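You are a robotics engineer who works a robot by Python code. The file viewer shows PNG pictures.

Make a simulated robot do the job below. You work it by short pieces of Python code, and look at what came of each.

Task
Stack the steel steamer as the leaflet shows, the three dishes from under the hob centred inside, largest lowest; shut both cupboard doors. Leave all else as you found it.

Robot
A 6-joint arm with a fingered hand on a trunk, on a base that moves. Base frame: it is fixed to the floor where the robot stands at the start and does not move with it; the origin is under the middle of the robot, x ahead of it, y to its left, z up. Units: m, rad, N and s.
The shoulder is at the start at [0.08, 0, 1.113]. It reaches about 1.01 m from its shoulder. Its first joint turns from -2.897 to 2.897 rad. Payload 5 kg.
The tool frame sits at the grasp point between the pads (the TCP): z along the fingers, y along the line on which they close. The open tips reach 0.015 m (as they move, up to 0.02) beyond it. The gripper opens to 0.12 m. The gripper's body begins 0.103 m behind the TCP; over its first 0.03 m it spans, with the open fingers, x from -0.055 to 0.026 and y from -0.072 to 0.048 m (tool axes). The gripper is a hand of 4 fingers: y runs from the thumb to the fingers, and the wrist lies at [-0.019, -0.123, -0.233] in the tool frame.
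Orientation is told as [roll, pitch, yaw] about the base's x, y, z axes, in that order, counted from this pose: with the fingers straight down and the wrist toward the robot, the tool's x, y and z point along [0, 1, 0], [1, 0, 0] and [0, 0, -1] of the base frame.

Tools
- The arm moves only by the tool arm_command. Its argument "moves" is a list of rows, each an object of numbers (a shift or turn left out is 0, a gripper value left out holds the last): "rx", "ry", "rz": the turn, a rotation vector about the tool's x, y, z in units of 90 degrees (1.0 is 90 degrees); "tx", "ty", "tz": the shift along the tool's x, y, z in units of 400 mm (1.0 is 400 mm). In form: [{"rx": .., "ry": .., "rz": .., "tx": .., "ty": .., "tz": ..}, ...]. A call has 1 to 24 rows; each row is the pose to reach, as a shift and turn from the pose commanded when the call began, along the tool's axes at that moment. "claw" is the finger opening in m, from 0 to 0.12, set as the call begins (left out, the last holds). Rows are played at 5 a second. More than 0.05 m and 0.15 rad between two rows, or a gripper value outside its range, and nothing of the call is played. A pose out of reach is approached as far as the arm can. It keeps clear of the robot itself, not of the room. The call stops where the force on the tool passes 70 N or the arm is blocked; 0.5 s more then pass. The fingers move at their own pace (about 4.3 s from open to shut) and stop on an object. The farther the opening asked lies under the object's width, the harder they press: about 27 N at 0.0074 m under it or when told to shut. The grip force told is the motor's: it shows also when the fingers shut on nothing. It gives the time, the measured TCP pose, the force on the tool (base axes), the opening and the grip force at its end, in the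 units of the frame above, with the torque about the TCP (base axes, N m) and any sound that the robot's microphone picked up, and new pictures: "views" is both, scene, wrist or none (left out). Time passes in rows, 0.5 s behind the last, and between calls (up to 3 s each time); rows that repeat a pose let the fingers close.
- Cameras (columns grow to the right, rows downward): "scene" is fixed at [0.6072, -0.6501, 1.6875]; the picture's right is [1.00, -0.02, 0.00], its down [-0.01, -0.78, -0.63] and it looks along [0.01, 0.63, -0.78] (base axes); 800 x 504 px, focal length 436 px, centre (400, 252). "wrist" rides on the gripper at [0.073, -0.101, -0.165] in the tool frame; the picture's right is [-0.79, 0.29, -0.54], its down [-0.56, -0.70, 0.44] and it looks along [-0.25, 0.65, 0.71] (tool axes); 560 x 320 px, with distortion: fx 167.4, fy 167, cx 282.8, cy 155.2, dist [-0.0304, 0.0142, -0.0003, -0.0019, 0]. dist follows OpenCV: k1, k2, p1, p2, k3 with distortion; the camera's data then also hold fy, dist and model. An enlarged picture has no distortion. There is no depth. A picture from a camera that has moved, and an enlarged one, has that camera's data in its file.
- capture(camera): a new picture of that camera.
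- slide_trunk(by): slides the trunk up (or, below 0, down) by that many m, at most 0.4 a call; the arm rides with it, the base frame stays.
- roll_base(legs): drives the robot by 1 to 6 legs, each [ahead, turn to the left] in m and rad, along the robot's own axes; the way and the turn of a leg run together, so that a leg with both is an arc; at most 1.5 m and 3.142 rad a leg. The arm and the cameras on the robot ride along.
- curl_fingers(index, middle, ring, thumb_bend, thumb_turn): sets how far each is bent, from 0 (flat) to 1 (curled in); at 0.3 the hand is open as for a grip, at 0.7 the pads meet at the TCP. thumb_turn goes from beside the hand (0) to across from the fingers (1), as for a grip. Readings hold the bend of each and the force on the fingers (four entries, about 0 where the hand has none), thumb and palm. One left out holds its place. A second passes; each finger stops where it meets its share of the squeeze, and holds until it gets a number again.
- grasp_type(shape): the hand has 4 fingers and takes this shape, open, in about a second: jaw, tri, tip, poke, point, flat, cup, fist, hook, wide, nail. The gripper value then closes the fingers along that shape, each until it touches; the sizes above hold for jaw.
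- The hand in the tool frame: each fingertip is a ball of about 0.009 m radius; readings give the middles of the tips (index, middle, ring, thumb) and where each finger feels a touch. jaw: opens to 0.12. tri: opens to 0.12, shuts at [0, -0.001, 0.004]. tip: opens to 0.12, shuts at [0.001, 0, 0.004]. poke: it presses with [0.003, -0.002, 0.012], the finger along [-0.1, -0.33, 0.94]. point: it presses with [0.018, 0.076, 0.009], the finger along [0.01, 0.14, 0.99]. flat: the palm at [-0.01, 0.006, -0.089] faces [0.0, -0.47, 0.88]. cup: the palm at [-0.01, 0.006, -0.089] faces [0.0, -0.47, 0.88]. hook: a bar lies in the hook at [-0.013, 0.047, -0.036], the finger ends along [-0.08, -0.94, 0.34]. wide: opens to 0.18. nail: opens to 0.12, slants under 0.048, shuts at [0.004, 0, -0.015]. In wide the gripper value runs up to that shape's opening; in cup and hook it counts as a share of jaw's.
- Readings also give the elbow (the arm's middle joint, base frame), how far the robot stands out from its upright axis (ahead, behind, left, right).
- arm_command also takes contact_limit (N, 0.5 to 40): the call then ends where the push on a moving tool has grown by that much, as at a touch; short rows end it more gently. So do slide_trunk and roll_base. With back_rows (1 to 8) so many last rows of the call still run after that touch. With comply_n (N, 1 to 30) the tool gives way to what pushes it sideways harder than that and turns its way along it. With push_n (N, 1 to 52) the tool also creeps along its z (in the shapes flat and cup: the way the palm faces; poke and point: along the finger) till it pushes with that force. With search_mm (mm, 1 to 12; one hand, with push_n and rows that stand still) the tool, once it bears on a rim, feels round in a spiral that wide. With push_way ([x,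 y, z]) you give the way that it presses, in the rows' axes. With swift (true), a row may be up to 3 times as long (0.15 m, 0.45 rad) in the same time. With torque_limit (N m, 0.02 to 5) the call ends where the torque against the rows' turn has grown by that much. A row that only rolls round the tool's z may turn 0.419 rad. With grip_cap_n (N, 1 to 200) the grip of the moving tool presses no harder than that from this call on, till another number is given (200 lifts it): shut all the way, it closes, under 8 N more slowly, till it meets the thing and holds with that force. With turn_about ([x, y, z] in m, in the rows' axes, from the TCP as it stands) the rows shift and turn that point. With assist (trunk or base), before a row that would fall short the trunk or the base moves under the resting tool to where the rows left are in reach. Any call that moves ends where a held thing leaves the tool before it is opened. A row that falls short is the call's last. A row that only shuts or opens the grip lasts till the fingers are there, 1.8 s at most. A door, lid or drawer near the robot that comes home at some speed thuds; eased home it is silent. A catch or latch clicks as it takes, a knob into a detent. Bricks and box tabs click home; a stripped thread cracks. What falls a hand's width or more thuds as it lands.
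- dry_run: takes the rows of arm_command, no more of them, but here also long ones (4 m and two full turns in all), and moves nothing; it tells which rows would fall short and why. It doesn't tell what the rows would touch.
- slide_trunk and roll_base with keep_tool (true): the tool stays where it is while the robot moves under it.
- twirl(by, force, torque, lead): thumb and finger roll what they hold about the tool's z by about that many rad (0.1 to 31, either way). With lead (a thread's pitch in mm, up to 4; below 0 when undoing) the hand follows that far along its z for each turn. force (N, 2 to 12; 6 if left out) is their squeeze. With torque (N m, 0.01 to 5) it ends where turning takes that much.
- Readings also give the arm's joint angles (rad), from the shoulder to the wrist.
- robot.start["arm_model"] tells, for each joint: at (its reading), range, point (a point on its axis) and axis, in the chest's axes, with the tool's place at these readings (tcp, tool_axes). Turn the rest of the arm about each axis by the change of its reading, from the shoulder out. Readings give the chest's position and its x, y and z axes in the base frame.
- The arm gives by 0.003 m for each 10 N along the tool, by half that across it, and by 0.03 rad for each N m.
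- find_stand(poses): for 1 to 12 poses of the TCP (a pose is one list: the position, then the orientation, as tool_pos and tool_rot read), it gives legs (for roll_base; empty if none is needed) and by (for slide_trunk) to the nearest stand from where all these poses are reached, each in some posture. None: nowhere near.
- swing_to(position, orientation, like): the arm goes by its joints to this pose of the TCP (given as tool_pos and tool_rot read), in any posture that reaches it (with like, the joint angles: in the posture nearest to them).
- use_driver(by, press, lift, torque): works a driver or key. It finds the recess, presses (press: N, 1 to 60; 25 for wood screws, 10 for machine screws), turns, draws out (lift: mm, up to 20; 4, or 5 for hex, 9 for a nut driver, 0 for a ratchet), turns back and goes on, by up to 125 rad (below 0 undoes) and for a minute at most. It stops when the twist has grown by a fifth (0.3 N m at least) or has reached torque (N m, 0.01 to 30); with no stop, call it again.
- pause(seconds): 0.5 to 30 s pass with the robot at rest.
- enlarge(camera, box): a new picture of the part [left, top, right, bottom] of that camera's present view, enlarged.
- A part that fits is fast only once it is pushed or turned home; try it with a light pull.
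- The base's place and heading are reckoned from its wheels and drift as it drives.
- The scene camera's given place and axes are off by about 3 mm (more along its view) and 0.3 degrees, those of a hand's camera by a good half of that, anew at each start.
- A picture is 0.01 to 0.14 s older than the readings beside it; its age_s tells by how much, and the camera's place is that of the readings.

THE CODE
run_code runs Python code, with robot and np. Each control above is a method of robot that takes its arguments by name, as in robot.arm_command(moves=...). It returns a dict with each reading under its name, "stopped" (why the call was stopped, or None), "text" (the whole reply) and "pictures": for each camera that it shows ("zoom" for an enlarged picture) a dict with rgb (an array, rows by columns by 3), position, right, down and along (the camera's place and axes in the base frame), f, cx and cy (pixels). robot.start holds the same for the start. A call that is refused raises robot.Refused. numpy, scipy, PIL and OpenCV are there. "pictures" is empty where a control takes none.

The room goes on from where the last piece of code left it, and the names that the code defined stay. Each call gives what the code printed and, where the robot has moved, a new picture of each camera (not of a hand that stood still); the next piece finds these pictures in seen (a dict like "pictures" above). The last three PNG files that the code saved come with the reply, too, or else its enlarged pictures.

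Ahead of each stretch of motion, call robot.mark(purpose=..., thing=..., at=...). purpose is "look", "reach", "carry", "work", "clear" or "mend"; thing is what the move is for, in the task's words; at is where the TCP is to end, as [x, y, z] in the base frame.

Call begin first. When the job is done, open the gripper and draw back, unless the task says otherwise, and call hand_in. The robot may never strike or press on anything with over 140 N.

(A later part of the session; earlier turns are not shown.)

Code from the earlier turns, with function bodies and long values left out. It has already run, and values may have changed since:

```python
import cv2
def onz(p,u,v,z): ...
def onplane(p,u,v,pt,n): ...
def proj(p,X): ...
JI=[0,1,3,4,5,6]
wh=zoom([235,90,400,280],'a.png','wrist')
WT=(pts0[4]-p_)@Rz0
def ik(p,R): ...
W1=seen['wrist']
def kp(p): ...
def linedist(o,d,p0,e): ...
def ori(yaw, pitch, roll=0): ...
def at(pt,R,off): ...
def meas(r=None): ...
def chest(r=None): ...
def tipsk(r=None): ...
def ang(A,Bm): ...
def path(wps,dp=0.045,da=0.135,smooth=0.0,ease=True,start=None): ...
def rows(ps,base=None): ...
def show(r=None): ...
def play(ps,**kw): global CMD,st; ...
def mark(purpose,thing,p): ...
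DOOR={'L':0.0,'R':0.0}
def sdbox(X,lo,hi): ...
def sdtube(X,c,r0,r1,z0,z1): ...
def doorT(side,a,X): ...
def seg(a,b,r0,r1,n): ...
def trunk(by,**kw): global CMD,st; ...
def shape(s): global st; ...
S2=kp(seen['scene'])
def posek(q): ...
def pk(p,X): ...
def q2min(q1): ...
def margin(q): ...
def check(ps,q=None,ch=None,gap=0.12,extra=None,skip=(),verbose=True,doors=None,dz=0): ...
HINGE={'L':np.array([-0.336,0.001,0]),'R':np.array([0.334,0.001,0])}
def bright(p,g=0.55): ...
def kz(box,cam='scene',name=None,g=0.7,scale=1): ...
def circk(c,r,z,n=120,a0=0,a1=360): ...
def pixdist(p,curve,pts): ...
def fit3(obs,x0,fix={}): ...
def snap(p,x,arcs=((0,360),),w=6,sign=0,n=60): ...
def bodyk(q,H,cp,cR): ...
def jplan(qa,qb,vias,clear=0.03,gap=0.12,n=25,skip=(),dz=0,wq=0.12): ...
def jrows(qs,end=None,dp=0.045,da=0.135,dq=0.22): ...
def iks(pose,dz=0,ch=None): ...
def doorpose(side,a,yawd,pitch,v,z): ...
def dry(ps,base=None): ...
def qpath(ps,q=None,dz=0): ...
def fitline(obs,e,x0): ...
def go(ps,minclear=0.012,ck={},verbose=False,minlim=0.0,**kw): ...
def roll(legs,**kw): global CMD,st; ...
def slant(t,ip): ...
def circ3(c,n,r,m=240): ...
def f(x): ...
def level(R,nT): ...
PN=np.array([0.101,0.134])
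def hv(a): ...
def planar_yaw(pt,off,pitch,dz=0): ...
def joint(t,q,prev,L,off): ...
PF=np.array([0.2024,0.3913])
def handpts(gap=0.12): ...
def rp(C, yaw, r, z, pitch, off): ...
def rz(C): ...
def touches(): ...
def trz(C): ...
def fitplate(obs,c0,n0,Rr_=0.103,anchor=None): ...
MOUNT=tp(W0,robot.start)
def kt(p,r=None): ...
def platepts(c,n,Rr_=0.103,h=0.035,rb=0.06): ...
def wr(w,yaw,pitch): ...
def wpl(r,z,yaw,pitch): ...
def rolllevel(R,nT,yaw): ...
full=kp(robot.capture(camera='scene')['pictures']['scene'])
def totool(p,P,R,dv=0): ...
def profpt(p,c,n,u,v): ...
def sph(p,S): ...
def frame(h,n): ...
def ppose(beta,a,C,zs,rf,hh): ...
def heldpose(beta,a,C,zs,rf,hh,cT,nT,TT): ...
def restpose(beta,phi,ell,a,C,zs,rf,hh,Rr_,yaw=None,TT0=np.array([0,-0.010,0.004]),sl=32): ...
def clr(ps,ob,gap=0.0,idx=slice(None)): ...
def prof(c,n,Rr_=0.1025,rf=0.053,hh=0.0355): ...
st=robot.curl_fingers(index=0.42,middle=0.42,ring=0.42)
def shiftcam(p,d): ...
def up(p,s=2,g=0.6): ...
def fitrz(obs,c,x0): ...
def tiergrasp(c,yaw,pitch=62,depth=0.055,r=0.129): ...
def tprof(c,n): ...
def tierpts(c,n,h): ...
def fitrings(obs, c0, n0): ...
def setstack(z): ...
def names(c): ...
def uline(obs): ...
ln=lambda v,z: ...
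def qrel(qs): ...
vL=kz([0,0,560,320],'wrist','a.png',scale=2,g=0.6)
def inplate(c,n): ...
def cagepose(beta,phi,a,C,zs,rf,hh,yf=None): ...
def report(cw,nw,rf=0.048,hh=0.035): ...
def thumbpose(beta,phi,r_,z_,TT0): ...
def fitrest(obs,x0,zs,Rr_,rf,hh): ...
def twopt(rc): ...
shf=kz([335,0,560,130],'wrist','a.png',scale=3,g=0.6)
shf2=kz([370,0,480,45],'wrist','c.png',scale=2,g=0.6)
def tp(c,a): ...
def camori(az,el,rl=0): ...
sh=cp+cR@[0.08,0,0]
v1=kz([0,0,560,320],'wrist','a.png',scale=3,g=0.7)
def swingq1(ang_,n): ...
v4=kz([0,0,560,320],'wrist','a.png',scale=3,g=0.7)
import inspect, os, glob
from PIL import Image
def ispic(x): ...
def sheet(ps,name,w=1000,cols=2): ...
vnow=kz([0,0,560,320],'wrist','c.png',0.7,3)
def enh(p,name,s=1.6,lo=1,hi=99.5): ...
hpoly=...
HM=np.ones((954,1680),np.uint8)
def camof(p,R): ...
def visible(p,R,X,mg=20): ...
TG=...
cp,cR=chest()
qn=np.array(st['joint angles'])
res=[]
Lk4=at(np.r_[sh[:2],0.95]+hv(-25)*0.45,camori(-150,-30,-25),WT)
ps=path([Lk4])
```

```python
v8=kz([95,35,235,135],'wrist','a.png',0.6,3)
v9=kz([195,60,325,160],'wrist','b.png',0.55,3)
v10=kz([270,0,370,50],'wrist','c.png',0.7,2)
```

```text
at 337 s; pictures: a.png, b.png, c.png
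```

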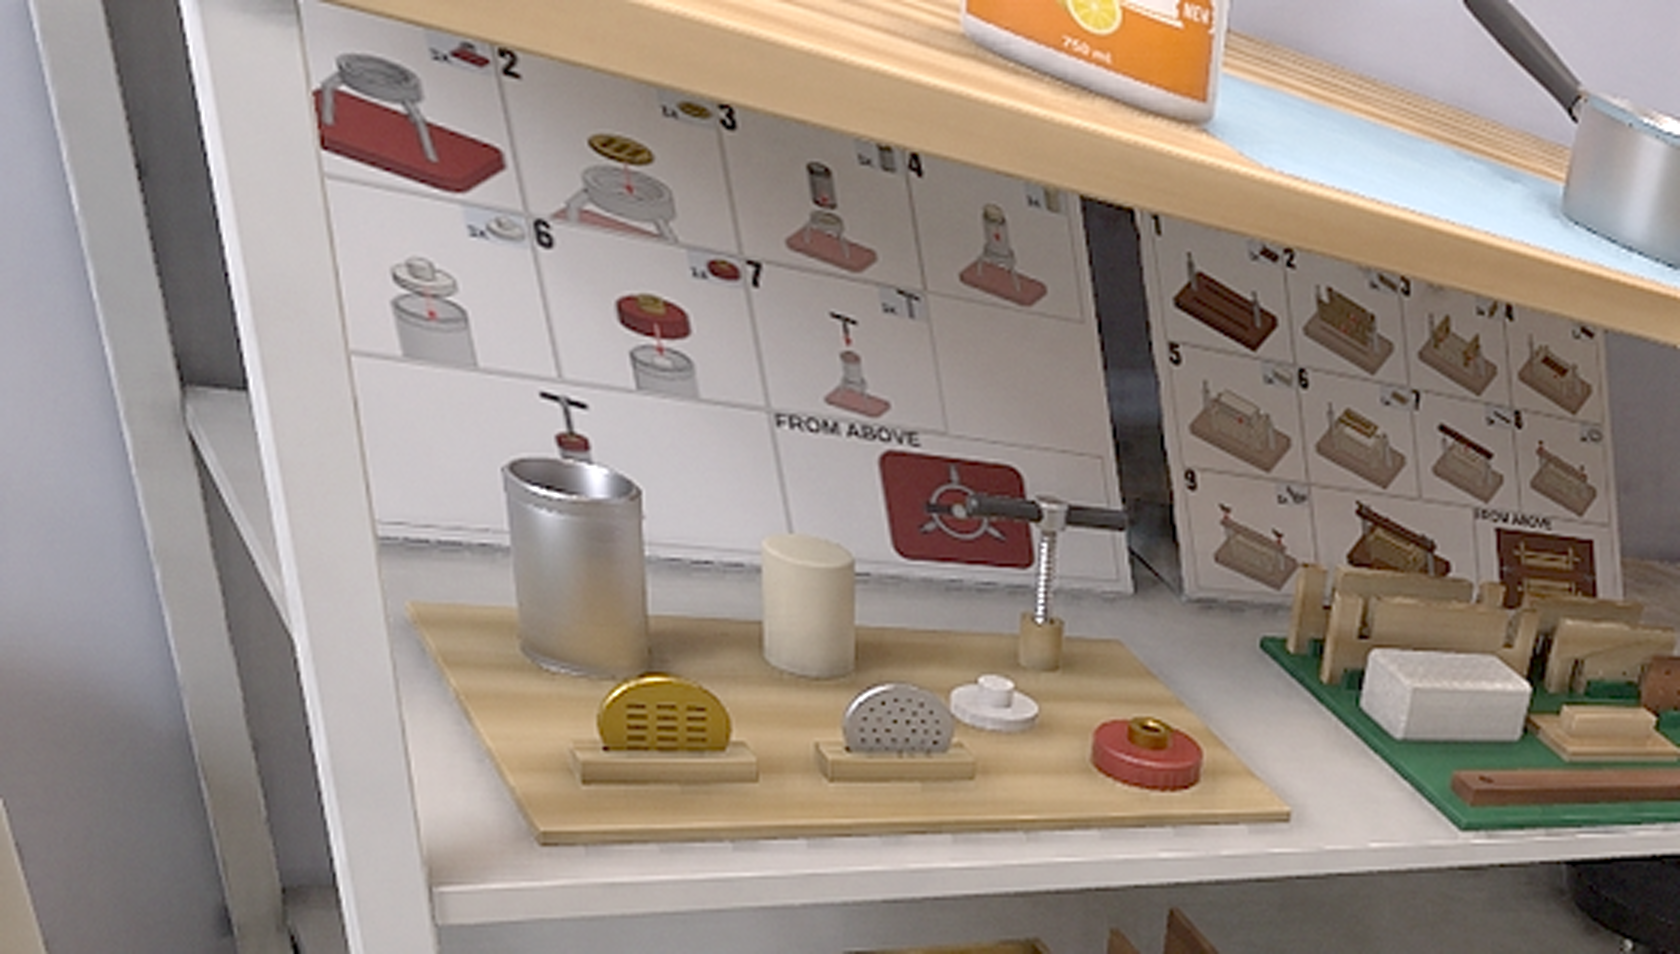

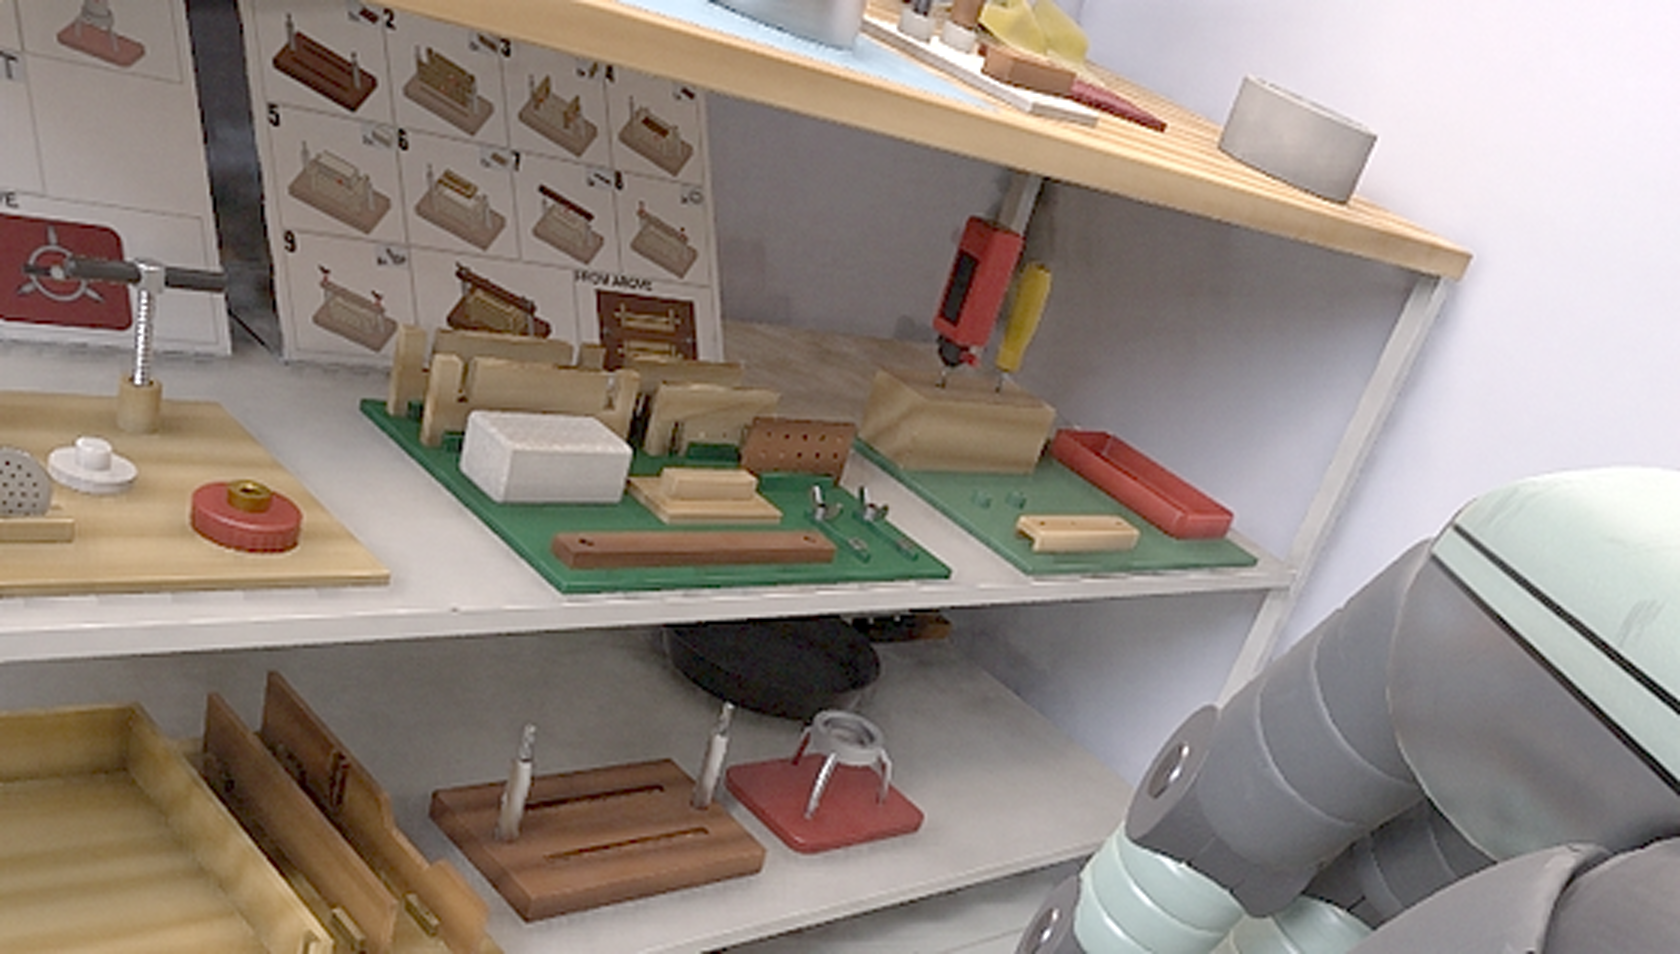

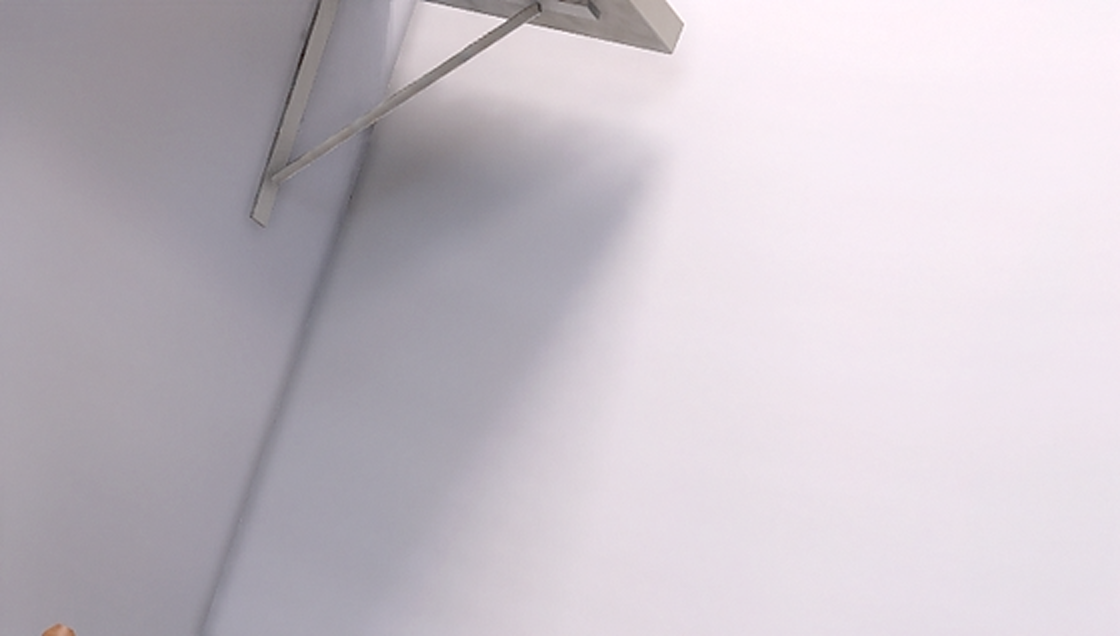

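```python
Image.fromarray(shf['rgb']).save('a.png')
enh(shf2,'b.png',1.5)
bz=kz([715,220,800,290],'scene','c.png',0.7,2)
print(PF,PN)
```

```text
[0.2024 0.3913] [0.101 0.134]
at 337 s; pictures: a.png, b.png, c.png
```

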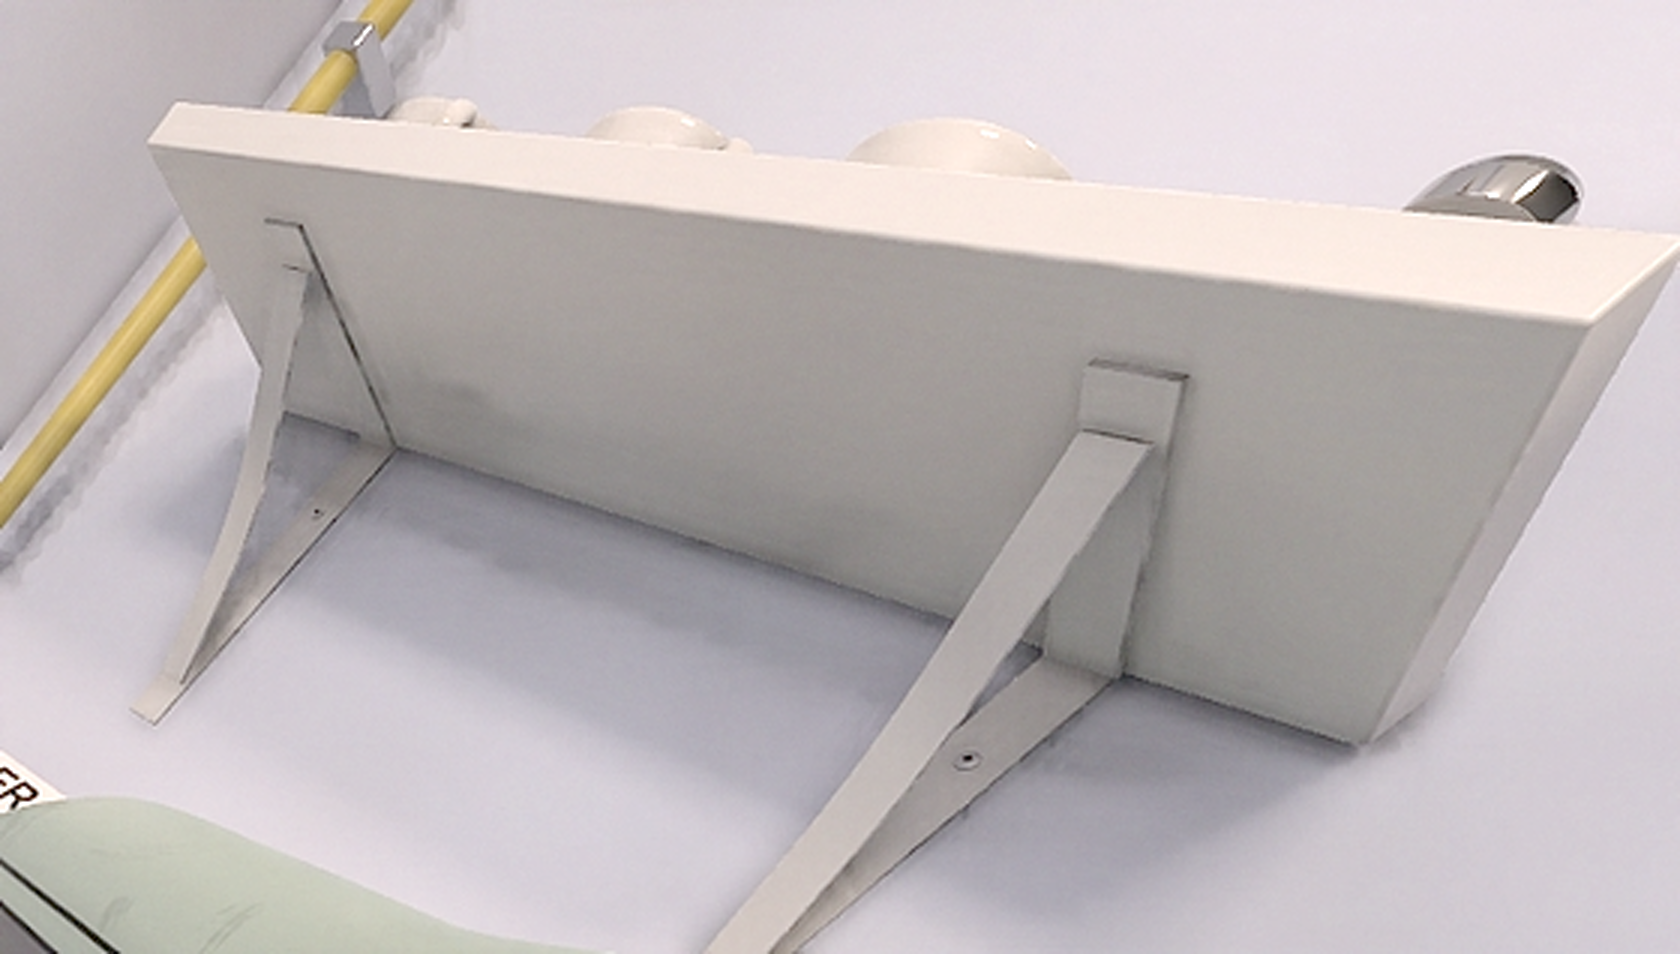

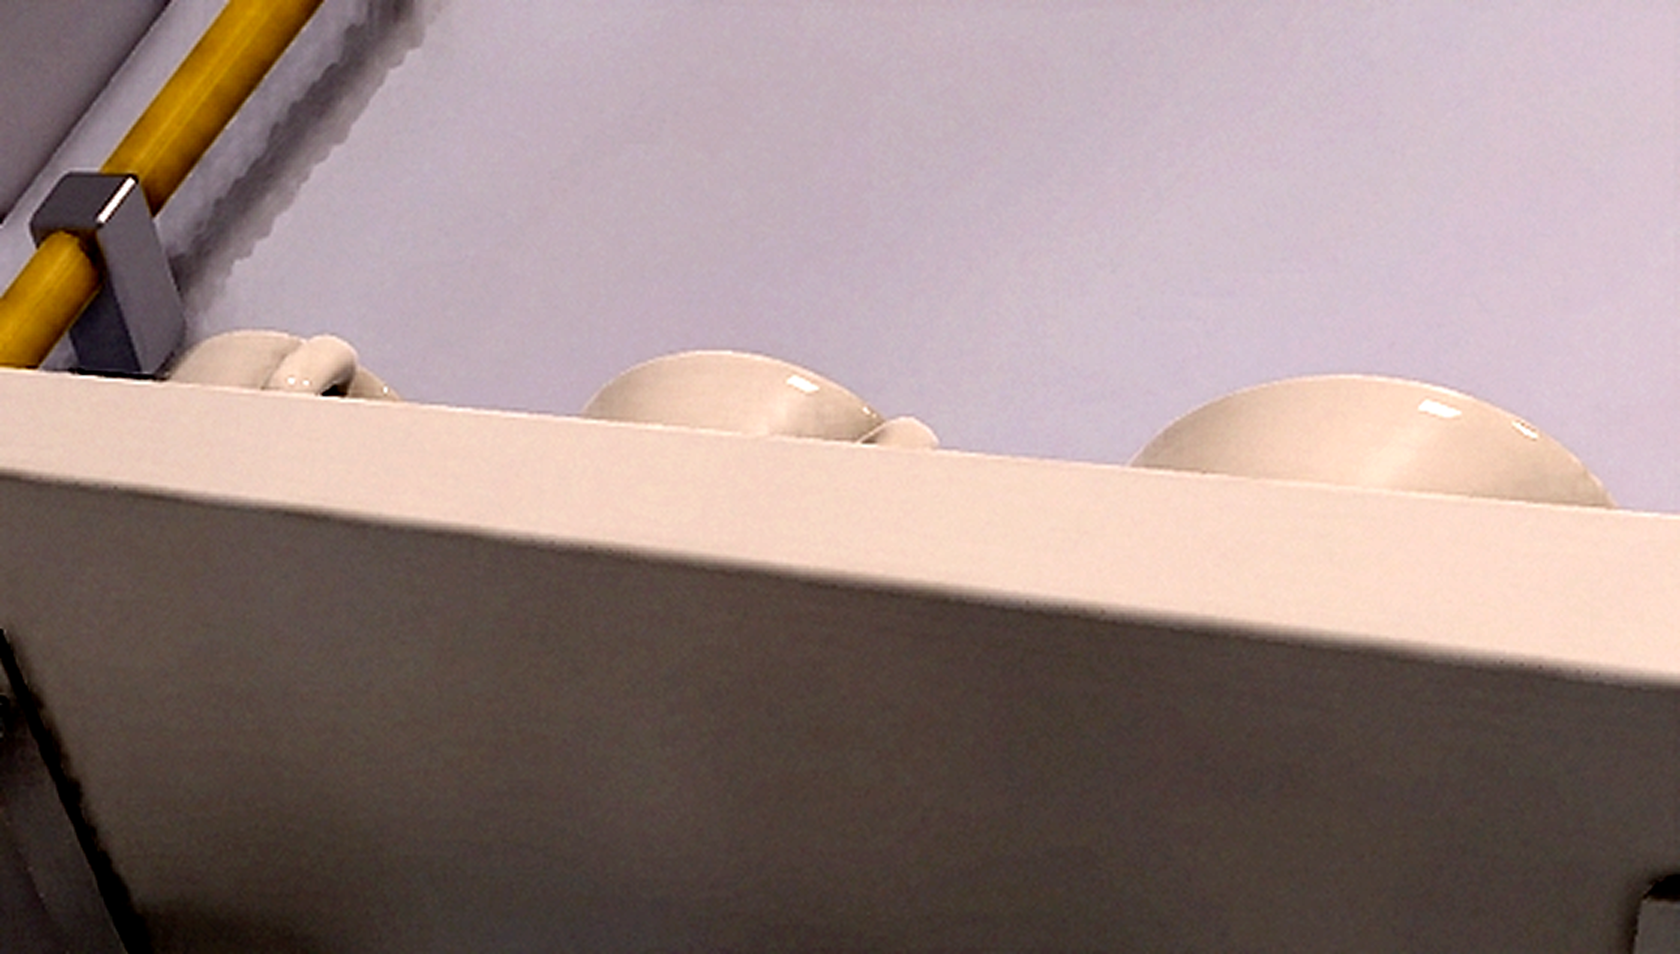

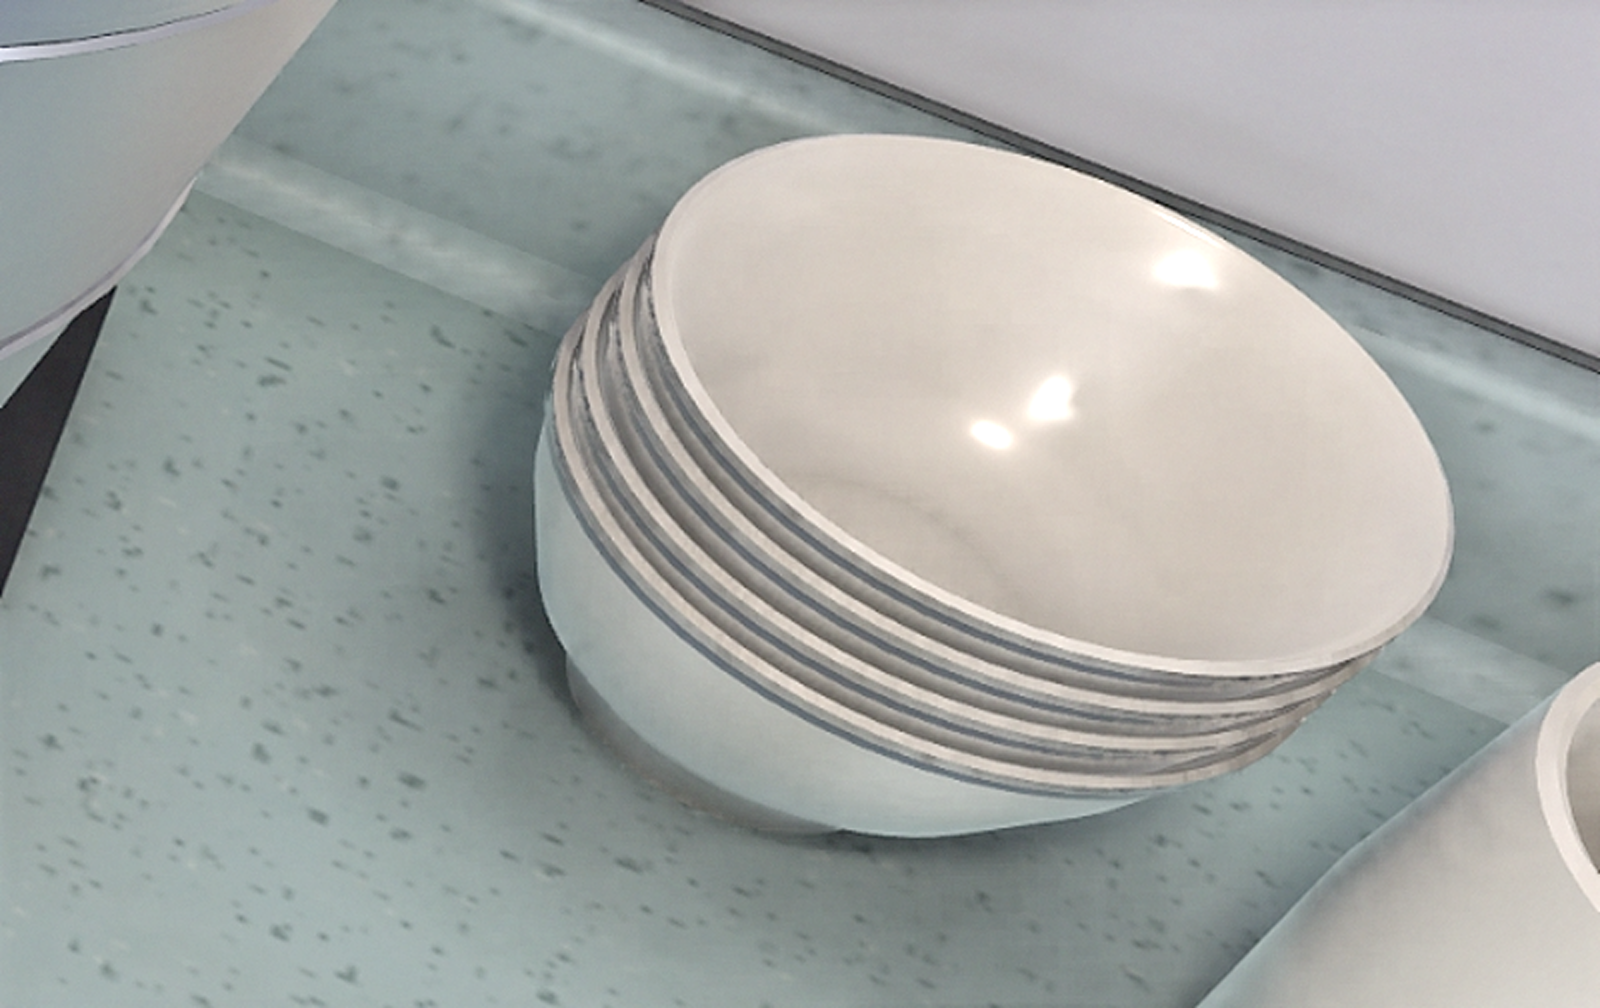

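```python
sheet([bright(dict(full),0.7),bright(dict(S2),0.7),bright(dict(W1),0.7),wh],'a.png')
Image.fromarray(vL['rgb']).resize((1680,954)).save('b.png')
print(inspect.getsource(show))
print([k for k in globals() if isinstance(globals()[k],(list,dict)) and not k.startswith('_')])
```

```text
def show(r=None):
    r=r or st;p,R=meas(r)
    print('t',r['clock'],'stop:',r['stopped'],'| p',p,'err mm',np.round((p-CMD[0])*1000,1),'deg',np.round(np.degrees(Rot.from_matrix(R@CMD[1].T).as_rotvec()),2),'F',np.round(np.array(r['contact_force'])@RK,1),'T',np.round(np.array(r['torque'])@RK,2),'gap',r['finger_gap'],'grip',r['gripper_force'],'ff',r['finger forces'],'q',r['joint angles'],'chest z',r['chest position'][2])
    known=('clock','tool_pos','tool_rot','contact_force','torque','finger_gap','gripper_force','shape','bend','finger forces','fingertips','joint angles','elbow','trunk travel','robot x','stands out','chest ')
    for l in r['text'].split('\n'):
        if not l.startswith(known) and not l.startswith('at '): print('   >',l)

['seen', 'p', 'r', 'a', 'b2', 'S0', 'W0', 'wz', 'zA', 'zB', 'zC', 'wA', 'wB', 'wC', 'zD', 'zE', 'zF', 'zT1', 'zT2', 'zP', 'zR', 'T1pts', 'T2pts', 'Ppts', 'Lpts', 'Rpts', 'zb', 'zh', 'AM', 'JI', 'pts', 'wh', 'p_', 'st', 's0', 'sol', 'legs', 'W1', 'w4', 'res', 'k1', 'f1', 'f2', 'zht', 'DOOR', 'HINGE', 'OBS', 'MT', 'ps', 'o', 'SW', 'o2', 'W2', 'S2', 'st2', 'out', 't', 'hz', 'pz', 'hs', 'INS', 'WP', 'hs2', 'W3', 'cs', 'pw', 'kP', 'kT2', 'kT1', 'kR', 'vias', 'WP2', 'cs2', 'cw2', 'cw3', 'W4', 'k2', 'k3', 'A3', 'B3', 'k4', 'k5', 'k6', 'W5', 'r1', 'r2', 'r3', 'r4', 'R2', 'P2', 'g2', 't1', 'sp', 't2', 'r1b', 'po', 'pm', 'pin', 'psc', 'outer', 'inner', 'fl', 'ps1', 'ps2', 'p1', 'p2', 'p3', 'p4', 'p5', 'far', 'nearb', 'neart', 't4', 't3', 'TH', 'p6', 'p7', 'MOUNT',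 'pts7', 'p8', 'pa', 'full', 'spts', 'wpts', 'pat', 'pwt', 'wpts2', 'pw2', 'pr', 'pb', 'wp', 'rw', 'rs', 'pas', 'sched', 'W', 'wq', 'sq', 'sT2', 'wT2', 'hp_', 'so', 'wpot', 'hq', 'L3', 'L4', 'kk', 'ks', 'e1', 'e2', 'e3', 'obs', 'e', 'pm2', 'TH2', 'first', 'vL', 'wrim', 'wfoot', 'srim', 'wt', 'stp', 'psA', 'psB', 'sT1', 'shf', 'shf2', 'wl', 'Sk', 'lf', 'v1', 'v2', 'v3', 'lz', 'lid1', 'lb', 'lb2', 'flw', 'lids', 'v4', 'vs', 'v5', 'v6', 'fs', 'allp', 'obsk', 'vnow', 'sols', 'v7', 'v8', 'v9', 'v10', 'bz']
at 337 s; pictures: a.png, b.png
```

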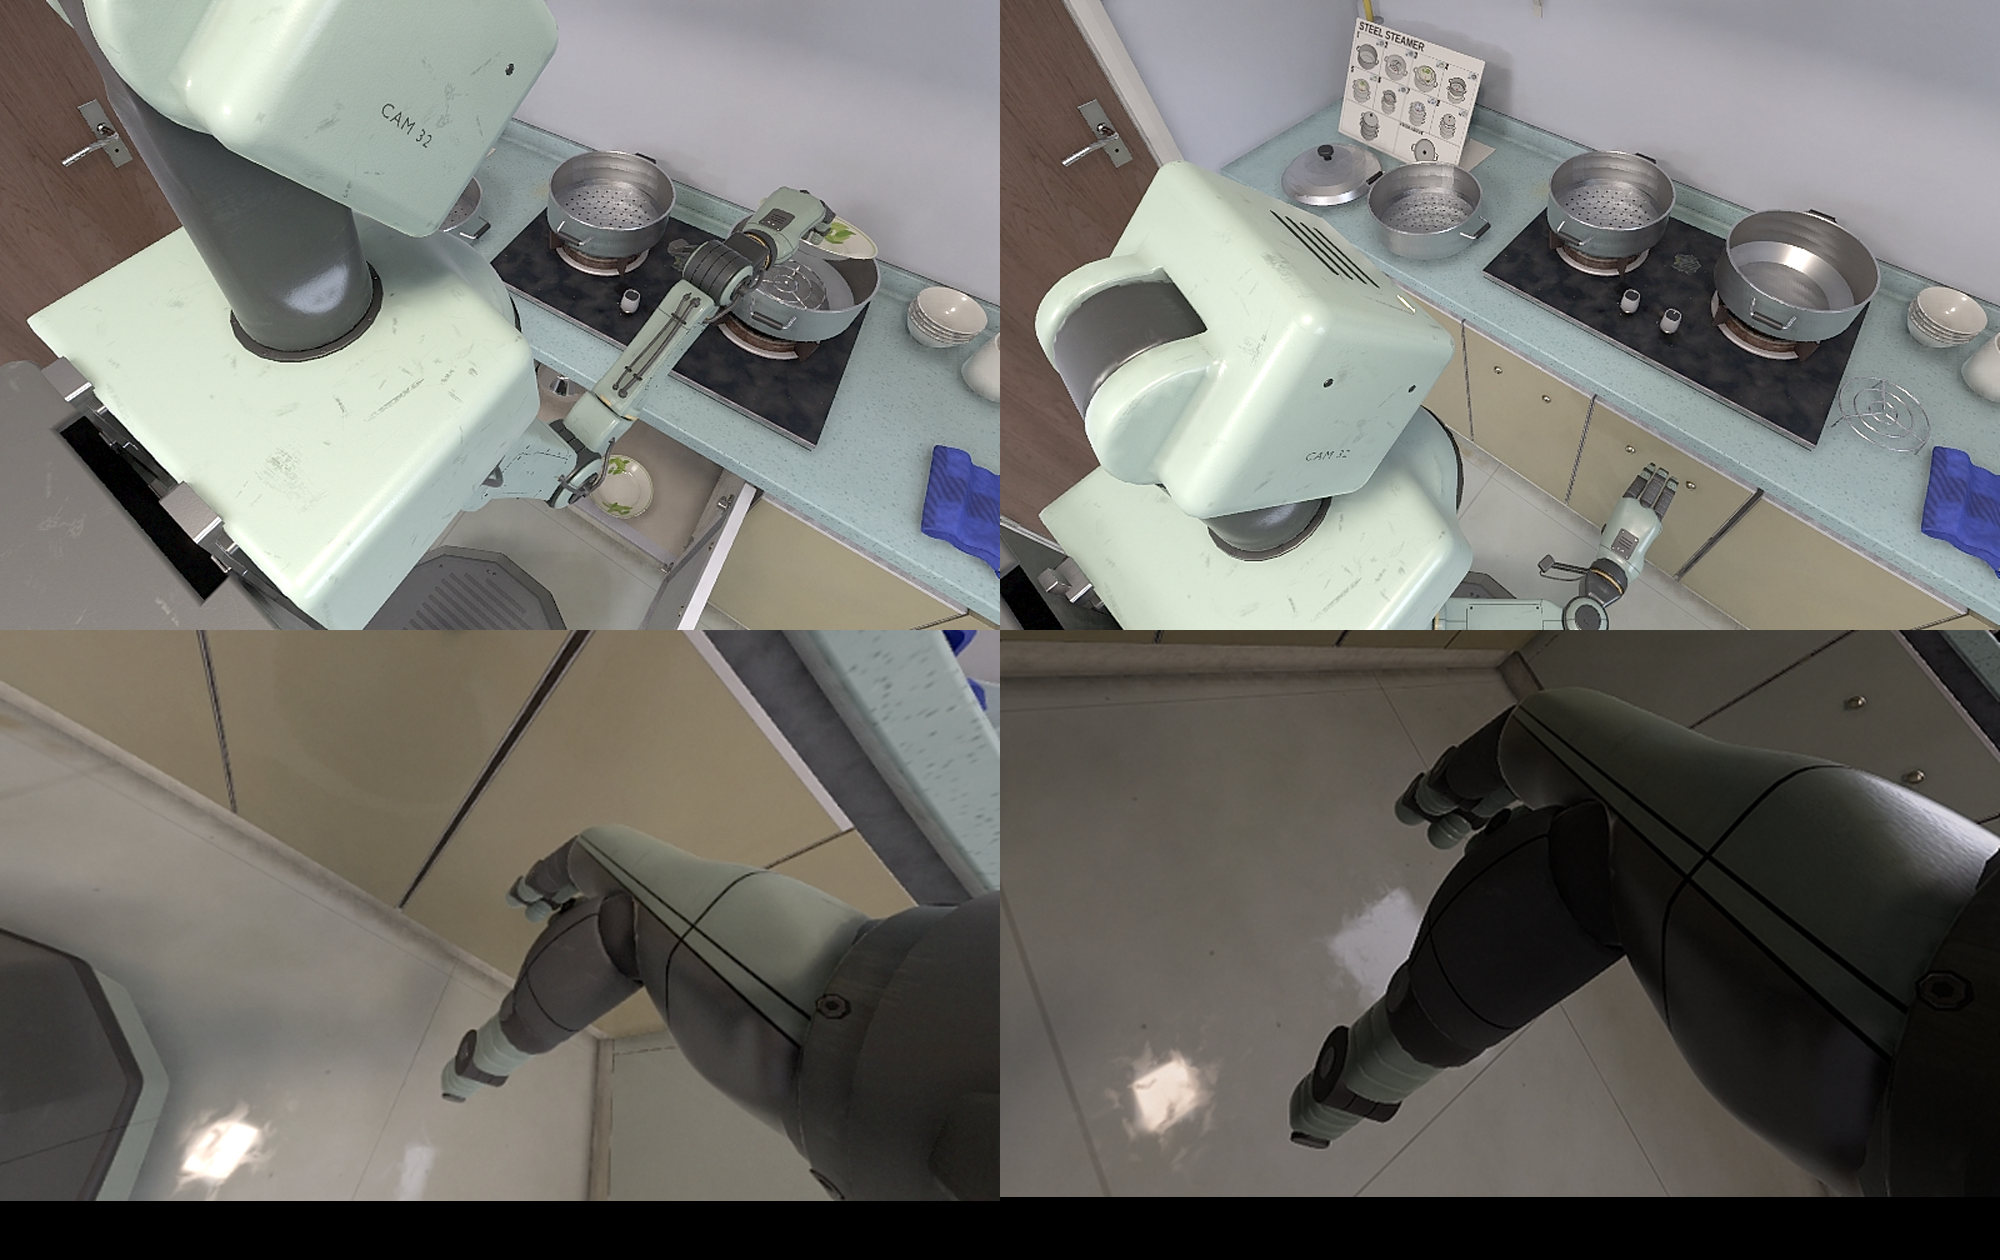

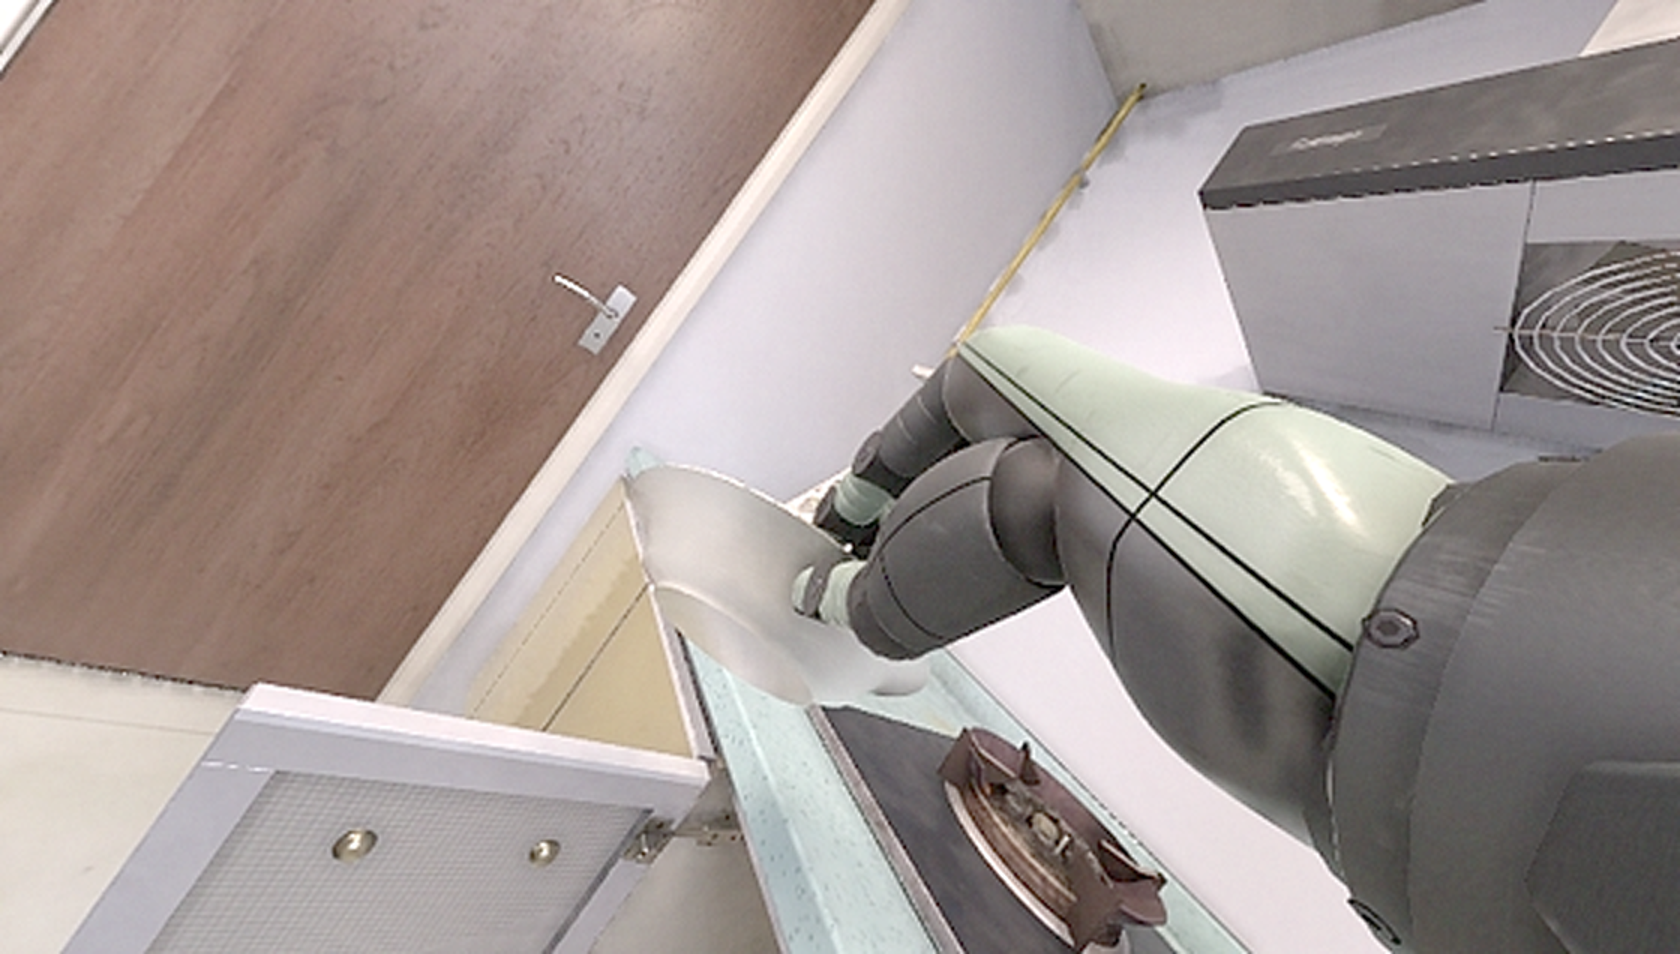

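```python
print('shelf seen to',onplane(v4,1680,105,[0,-1.95,0],[0,1,0]),onplane(v4,1085,70,[0,-2.2,0],[0,1,0]),onplane(v4,1118,72,[0,-1.95,0],[0,1,0]))
print(DOOR,HINGE)
def pdesc(P):
    p,R=P;z=R[:,2];y=R[:,1]
    return np.round(p,4),'yaw %.1f pitch %.1f'%(np.degrees(np.arctan2(z[1],z[0])),np.degrees(np.arccos(-z[2]))),'x',np.round(R[:,0],2)
for nm in['INS','WP','WP2','SW']:
    print(nm)
    for x in globals()[nm]:
        try: print('  ',pdesc(x))
        except Exception as e: print('  ',x)
```

```text
shelf seen to [-0.5399 -1.95    1.4181] [ 0.3276 -2.2     1.4144] [ 0.3292 -1.95    1.4156]
{'L': 92, 'R': 89} {'L': array([-0.336,  0.001,  0.   ]), 'R': array([0.334, 0.001, 0.   ])}
INS
   (0, 0, 14, 0.005, 0.7325)
   (0, 0, 13.5, 0.018, 0.7315)
   (0, 0, 15.5, 0.026, 0.73)
   (0, 0, 19, 0.032, 0.727)
   (0, 0, 24, 0.034, 0.724)
WP
   (2, 2, 27, 0.034, 0.723)
   (4, 4, 32, 0.034, 0.722)
   (7, 8, 39, 0.035, 0.721)
   (11, 15, 47, 0.037, 0.719)
   (14, 19, 53, 0.04, 0.716)
   (18, 22, 56, 0.04, 0.713)
WP2
   (14, 17, 47, 0.038, 0.719)
   (18, 21, 52, 0.04, 0.716)
SW
   (25, 25, 58, 0.039, 0.71)
   (35, 26, 59, 0.04, 0.708)
   (45, 25, 60, 0.043, 0.706)
   (55, 24, 60, 0.046, 0.705)
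   (65, 22, 60, 0.048, 0.704)
   (76, 20, 60, 0.05, 0.704)
   (88, 20, 60, 0.05, 0.704)
at 337 s; pictures: none, as the robot has not moved
```

```python
for nm,(p_,u,v,z) in dict(a_top=(v1,415,637,0.721),gap_top=(v1,735,547,0.721),a_bot=(v1,565,782,0.11),gap_bot=(v1,752,708,0.11),b_top=(v4,480,899,0.721),dr_top=(v4,660,560,0.721),dr_top2=(vnow,375,703,0.721),sinkgap=(vnow,418,488,0.721),sinkgapb=(vnow,543,637,0.11),drb=(vnow,547,798,0.11),edge1=(v1,337,630,0.8),edge2=(v1,700,520,0.8),edge3=(vnow,378,605,0.8),edge4=(vnow,441,297,0.8)).items():
    print(nm,np.round(onz(p_,u,v,z),3))
TG=np.array([(u,v,z) for u in np.linspace(-1.1,-0.4,5) for v in(-1.95,-2.15) for z in(1.42,1.55)])
cp,cR=chest();qn=np.array(st['joint angles']);res=[]
for waz in(-25,-15,-5,5,15):
  for r_ in(0.4,0.45,0.5):
    for z_ in(1.05,1.15):
      w=np.r_[sh[:2],z_]+hv(waz)*r_
      for az in range(-160,-79,10):
        for el in(-30,-20,-10,0):
          for rl in(-60,-40,-20,0,20):
            R_=camori(az,el,rl);P_,_=at(w,R_,WT)
            sols=[s for s in ik(cR.T@(P_-cp),cR.T@R_) if margin(s)>0.05 and s[0]<2.05]
            if not sols: continue
            s=min(sols,key=lambda s:np.abs(s-qn).sum())
            res.append((round(visible(P_,R_,TG).mean(),2),round(np.abs(s-qn).sum(),2),waz,r_,z_,az,el,rl,np.round(s[JI],2),np.round(P_,2),np.round(camof(P_,R_)['position'],2)))
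res.sort(key=lambda x:-x[0]+0.05*x[1])
for x in res[:8]: print(*x)
res.sort(key=lambda x:-x[0]*5+abs(x[8][4]))
for x in res[:8]: print(*x)
```

```text
a_top [ 1.006 -0.048  0.721]
gap_top [ 1.01  -0.441  0.721]
a_bot [ 1.017 -0.049  0.11 ]
gap_bot [ 1.018 -0.443  0.11 ]
b_top [ 1.009 -0.845  0.721]
dr_top [ 1.013 -1.299  0.721]
dr_top2 [ 1.011 -1.294  0.721]
sinkgap [ 1.009 -1.665  0.721]
sinkgapb [ 1.016 -1.685  0.11 ]
drb [ 1.016 -1.303  0.11 ]
edge1 [ 0.981 -0.017  0.8  ]
edge2 [ 1.008 -0.398  0.8  ]
edge3 [ 0.982 -1.379  0.8  ]
edge4 [ 0.989 -2.193  0.8  ]
1.0 0.62 -25 0.5 1.05 -140 -20 0 [ 1.97  0.31  1.52 -1.35 -1.79  2.05] [ 0.35 -0.95  0.96] [ 0.49 -0.84  1.07]
1.0 0.72 -25 0.45 1.05 -140 -20 0 [ 1.97  0.19  1.69 -1.36 -1.8   2.  ] [ 0.31 -0.93  0.96] [ 0.44 -0.82  1.07]
1.0 0.78 -25 0.5 1.05 -150 -20 0 [ 1.97  0.31  1.52 -1.38 -1.96  2.09] [ 0.32 -0.93  0.96] [ 0.47 -0.84  1.07]
1.0 0.79 -25 0.5 1.05 -130 -20 0 [ 1.97  0.31  1.52 -1.31 -1.63  2.01] [ 0.4  -0.97  0.96] [ 0.51 -0.83  1.07]
1.0 0.79 -15 0.5 1.05 -130 -20 0 [ 1.8   0.31  1.51 -1.35 -1.79  2.05] [ 0.43 -0.89  0.96] [ 0.54 -0.75  1.07]
1.0 0.84 -25 0.5 1.05 -140 -20 -20 [ 1.97  0.31  1.52 -1.25 -1.79  1.74] [ 0.36 -0.94  0.93] [ 0.5  -0.83  1.03]
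1.0 0.87 -25 0.45 1.05 -130 -20 0 [ 1.97  0.19  1.69 -1.31 -1.64  1.96] [ 0.35 -0.95  0.96] [ 0.46 -0.81  1.07]
1.0 0.89 -15 0.45 1.05 -130 -20 0 [ 1.8   0.19  1.69 -1.36 -1.8   2.  ] [ 0.38 -0.87  0.96] [ 0.49 -0.74  1.07]
1.0 1.79 -25 0.5 1.05 -90 0 0 [ 1.97  0.31  1.52 -1.45 -0.88  1.89] [ 0.56 -0.97  1.04] [ 0.56 -0.77  1.08]
1.0 1.86 -25 0.45 1.05 -90 0 0 [ 1.97  0.19  1.69 -1.41 -0.88  1.83] [ 0.52 -0.95  1.04] [ 0.52 -0.74  1.08]
1.0 1.93 -25 0.45 1.05 -90 0 20 [ 1.97  0.19  1.69 -1.53 -0.89  2.24] [ 0.52 -0.95  1.08] [ 0.5  -0.74  1.12]
1.0 1.99 -25 0.5 1.05 -90 0 20 [ 1.97  0.31  1.52 -1.57 -0.89  2.31] [ 0.56 -0.97  1.08] [ 0.54 -0.77  1.12]
1.0 2.11 -25 0.4 1.05 -90 0 20 [ 1.97  0.07  1.84 -1.5  -0.9   2.2 ] [ 0.47 -0.93  1.08] [ 0.45 -0.72  1.12]
1.0 1.85 -25 0.5 1.15 -90 0 20 [ 1.97  0.38  1.72 -1.36 -0.92  1.97] [ 0.56 -0.97  1.18] [ 0.54 -0.77  1.22]
1.0 1.61 -25 0.5 1.05 -90 -10 0 [ 1.97  0.31  1.52 -1.25 -0.93  1.81] [ 0.56 -0.96  1.  ] [ 0.56 -0.77  1.08]
1.0 1.92 -25 0.45 1.15 -90 0 20 [ 1.97  0.27  1.89 -1.31 -0.94  1.89] [ 0.52 -0.95  1.18] [ 0.5  -0.74  1.22]
at 337 s; pictures: none, as the robot has not moved
```

```python
CMD=meas()
Lk5=at(np.r_[sh[:2],1.17]+hv(-20)*0.47,camori(-115,-12,5),WT)
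print(visible(*Lk5,TG).mean(),camof(*Lk5)['position'])
ps=path([Lk5])
mark('look','the third dish (blue bowl)',Lk5[0])
go(ps,ck=dict(gap=0.03),minlim=0.02)
v11=kz([0,0,560,320],'wrist','a.png',0.8,3)
```

```text
1.0 [ 0.5179 -0.7618  1.2045]
rows 10 clear 0.149 lim 0.18 step 0.08 every row is in reach
t 339.7 stop: None | p [ 0.4471 -0.9345  1.1258] err mm [3.8 1.1 2.2] deg [0.22 0.17 0.01] F [-0.  -0.9 -0.2] T [-0.02  0.04  0.  ] gap 0.0289 grip 0.1 ff [0.0, 0.0, 0.1, 0.1, 0.0, 0.0] q [1.881, 0.342, 0.0, 1.848, -1.386, -1.504, 1.665] chest z 1.3776
   > joints allow a turn about the tool's z of: [0.873, -1.396]
at 340 s; pictures: scene, wrist, a.png
```

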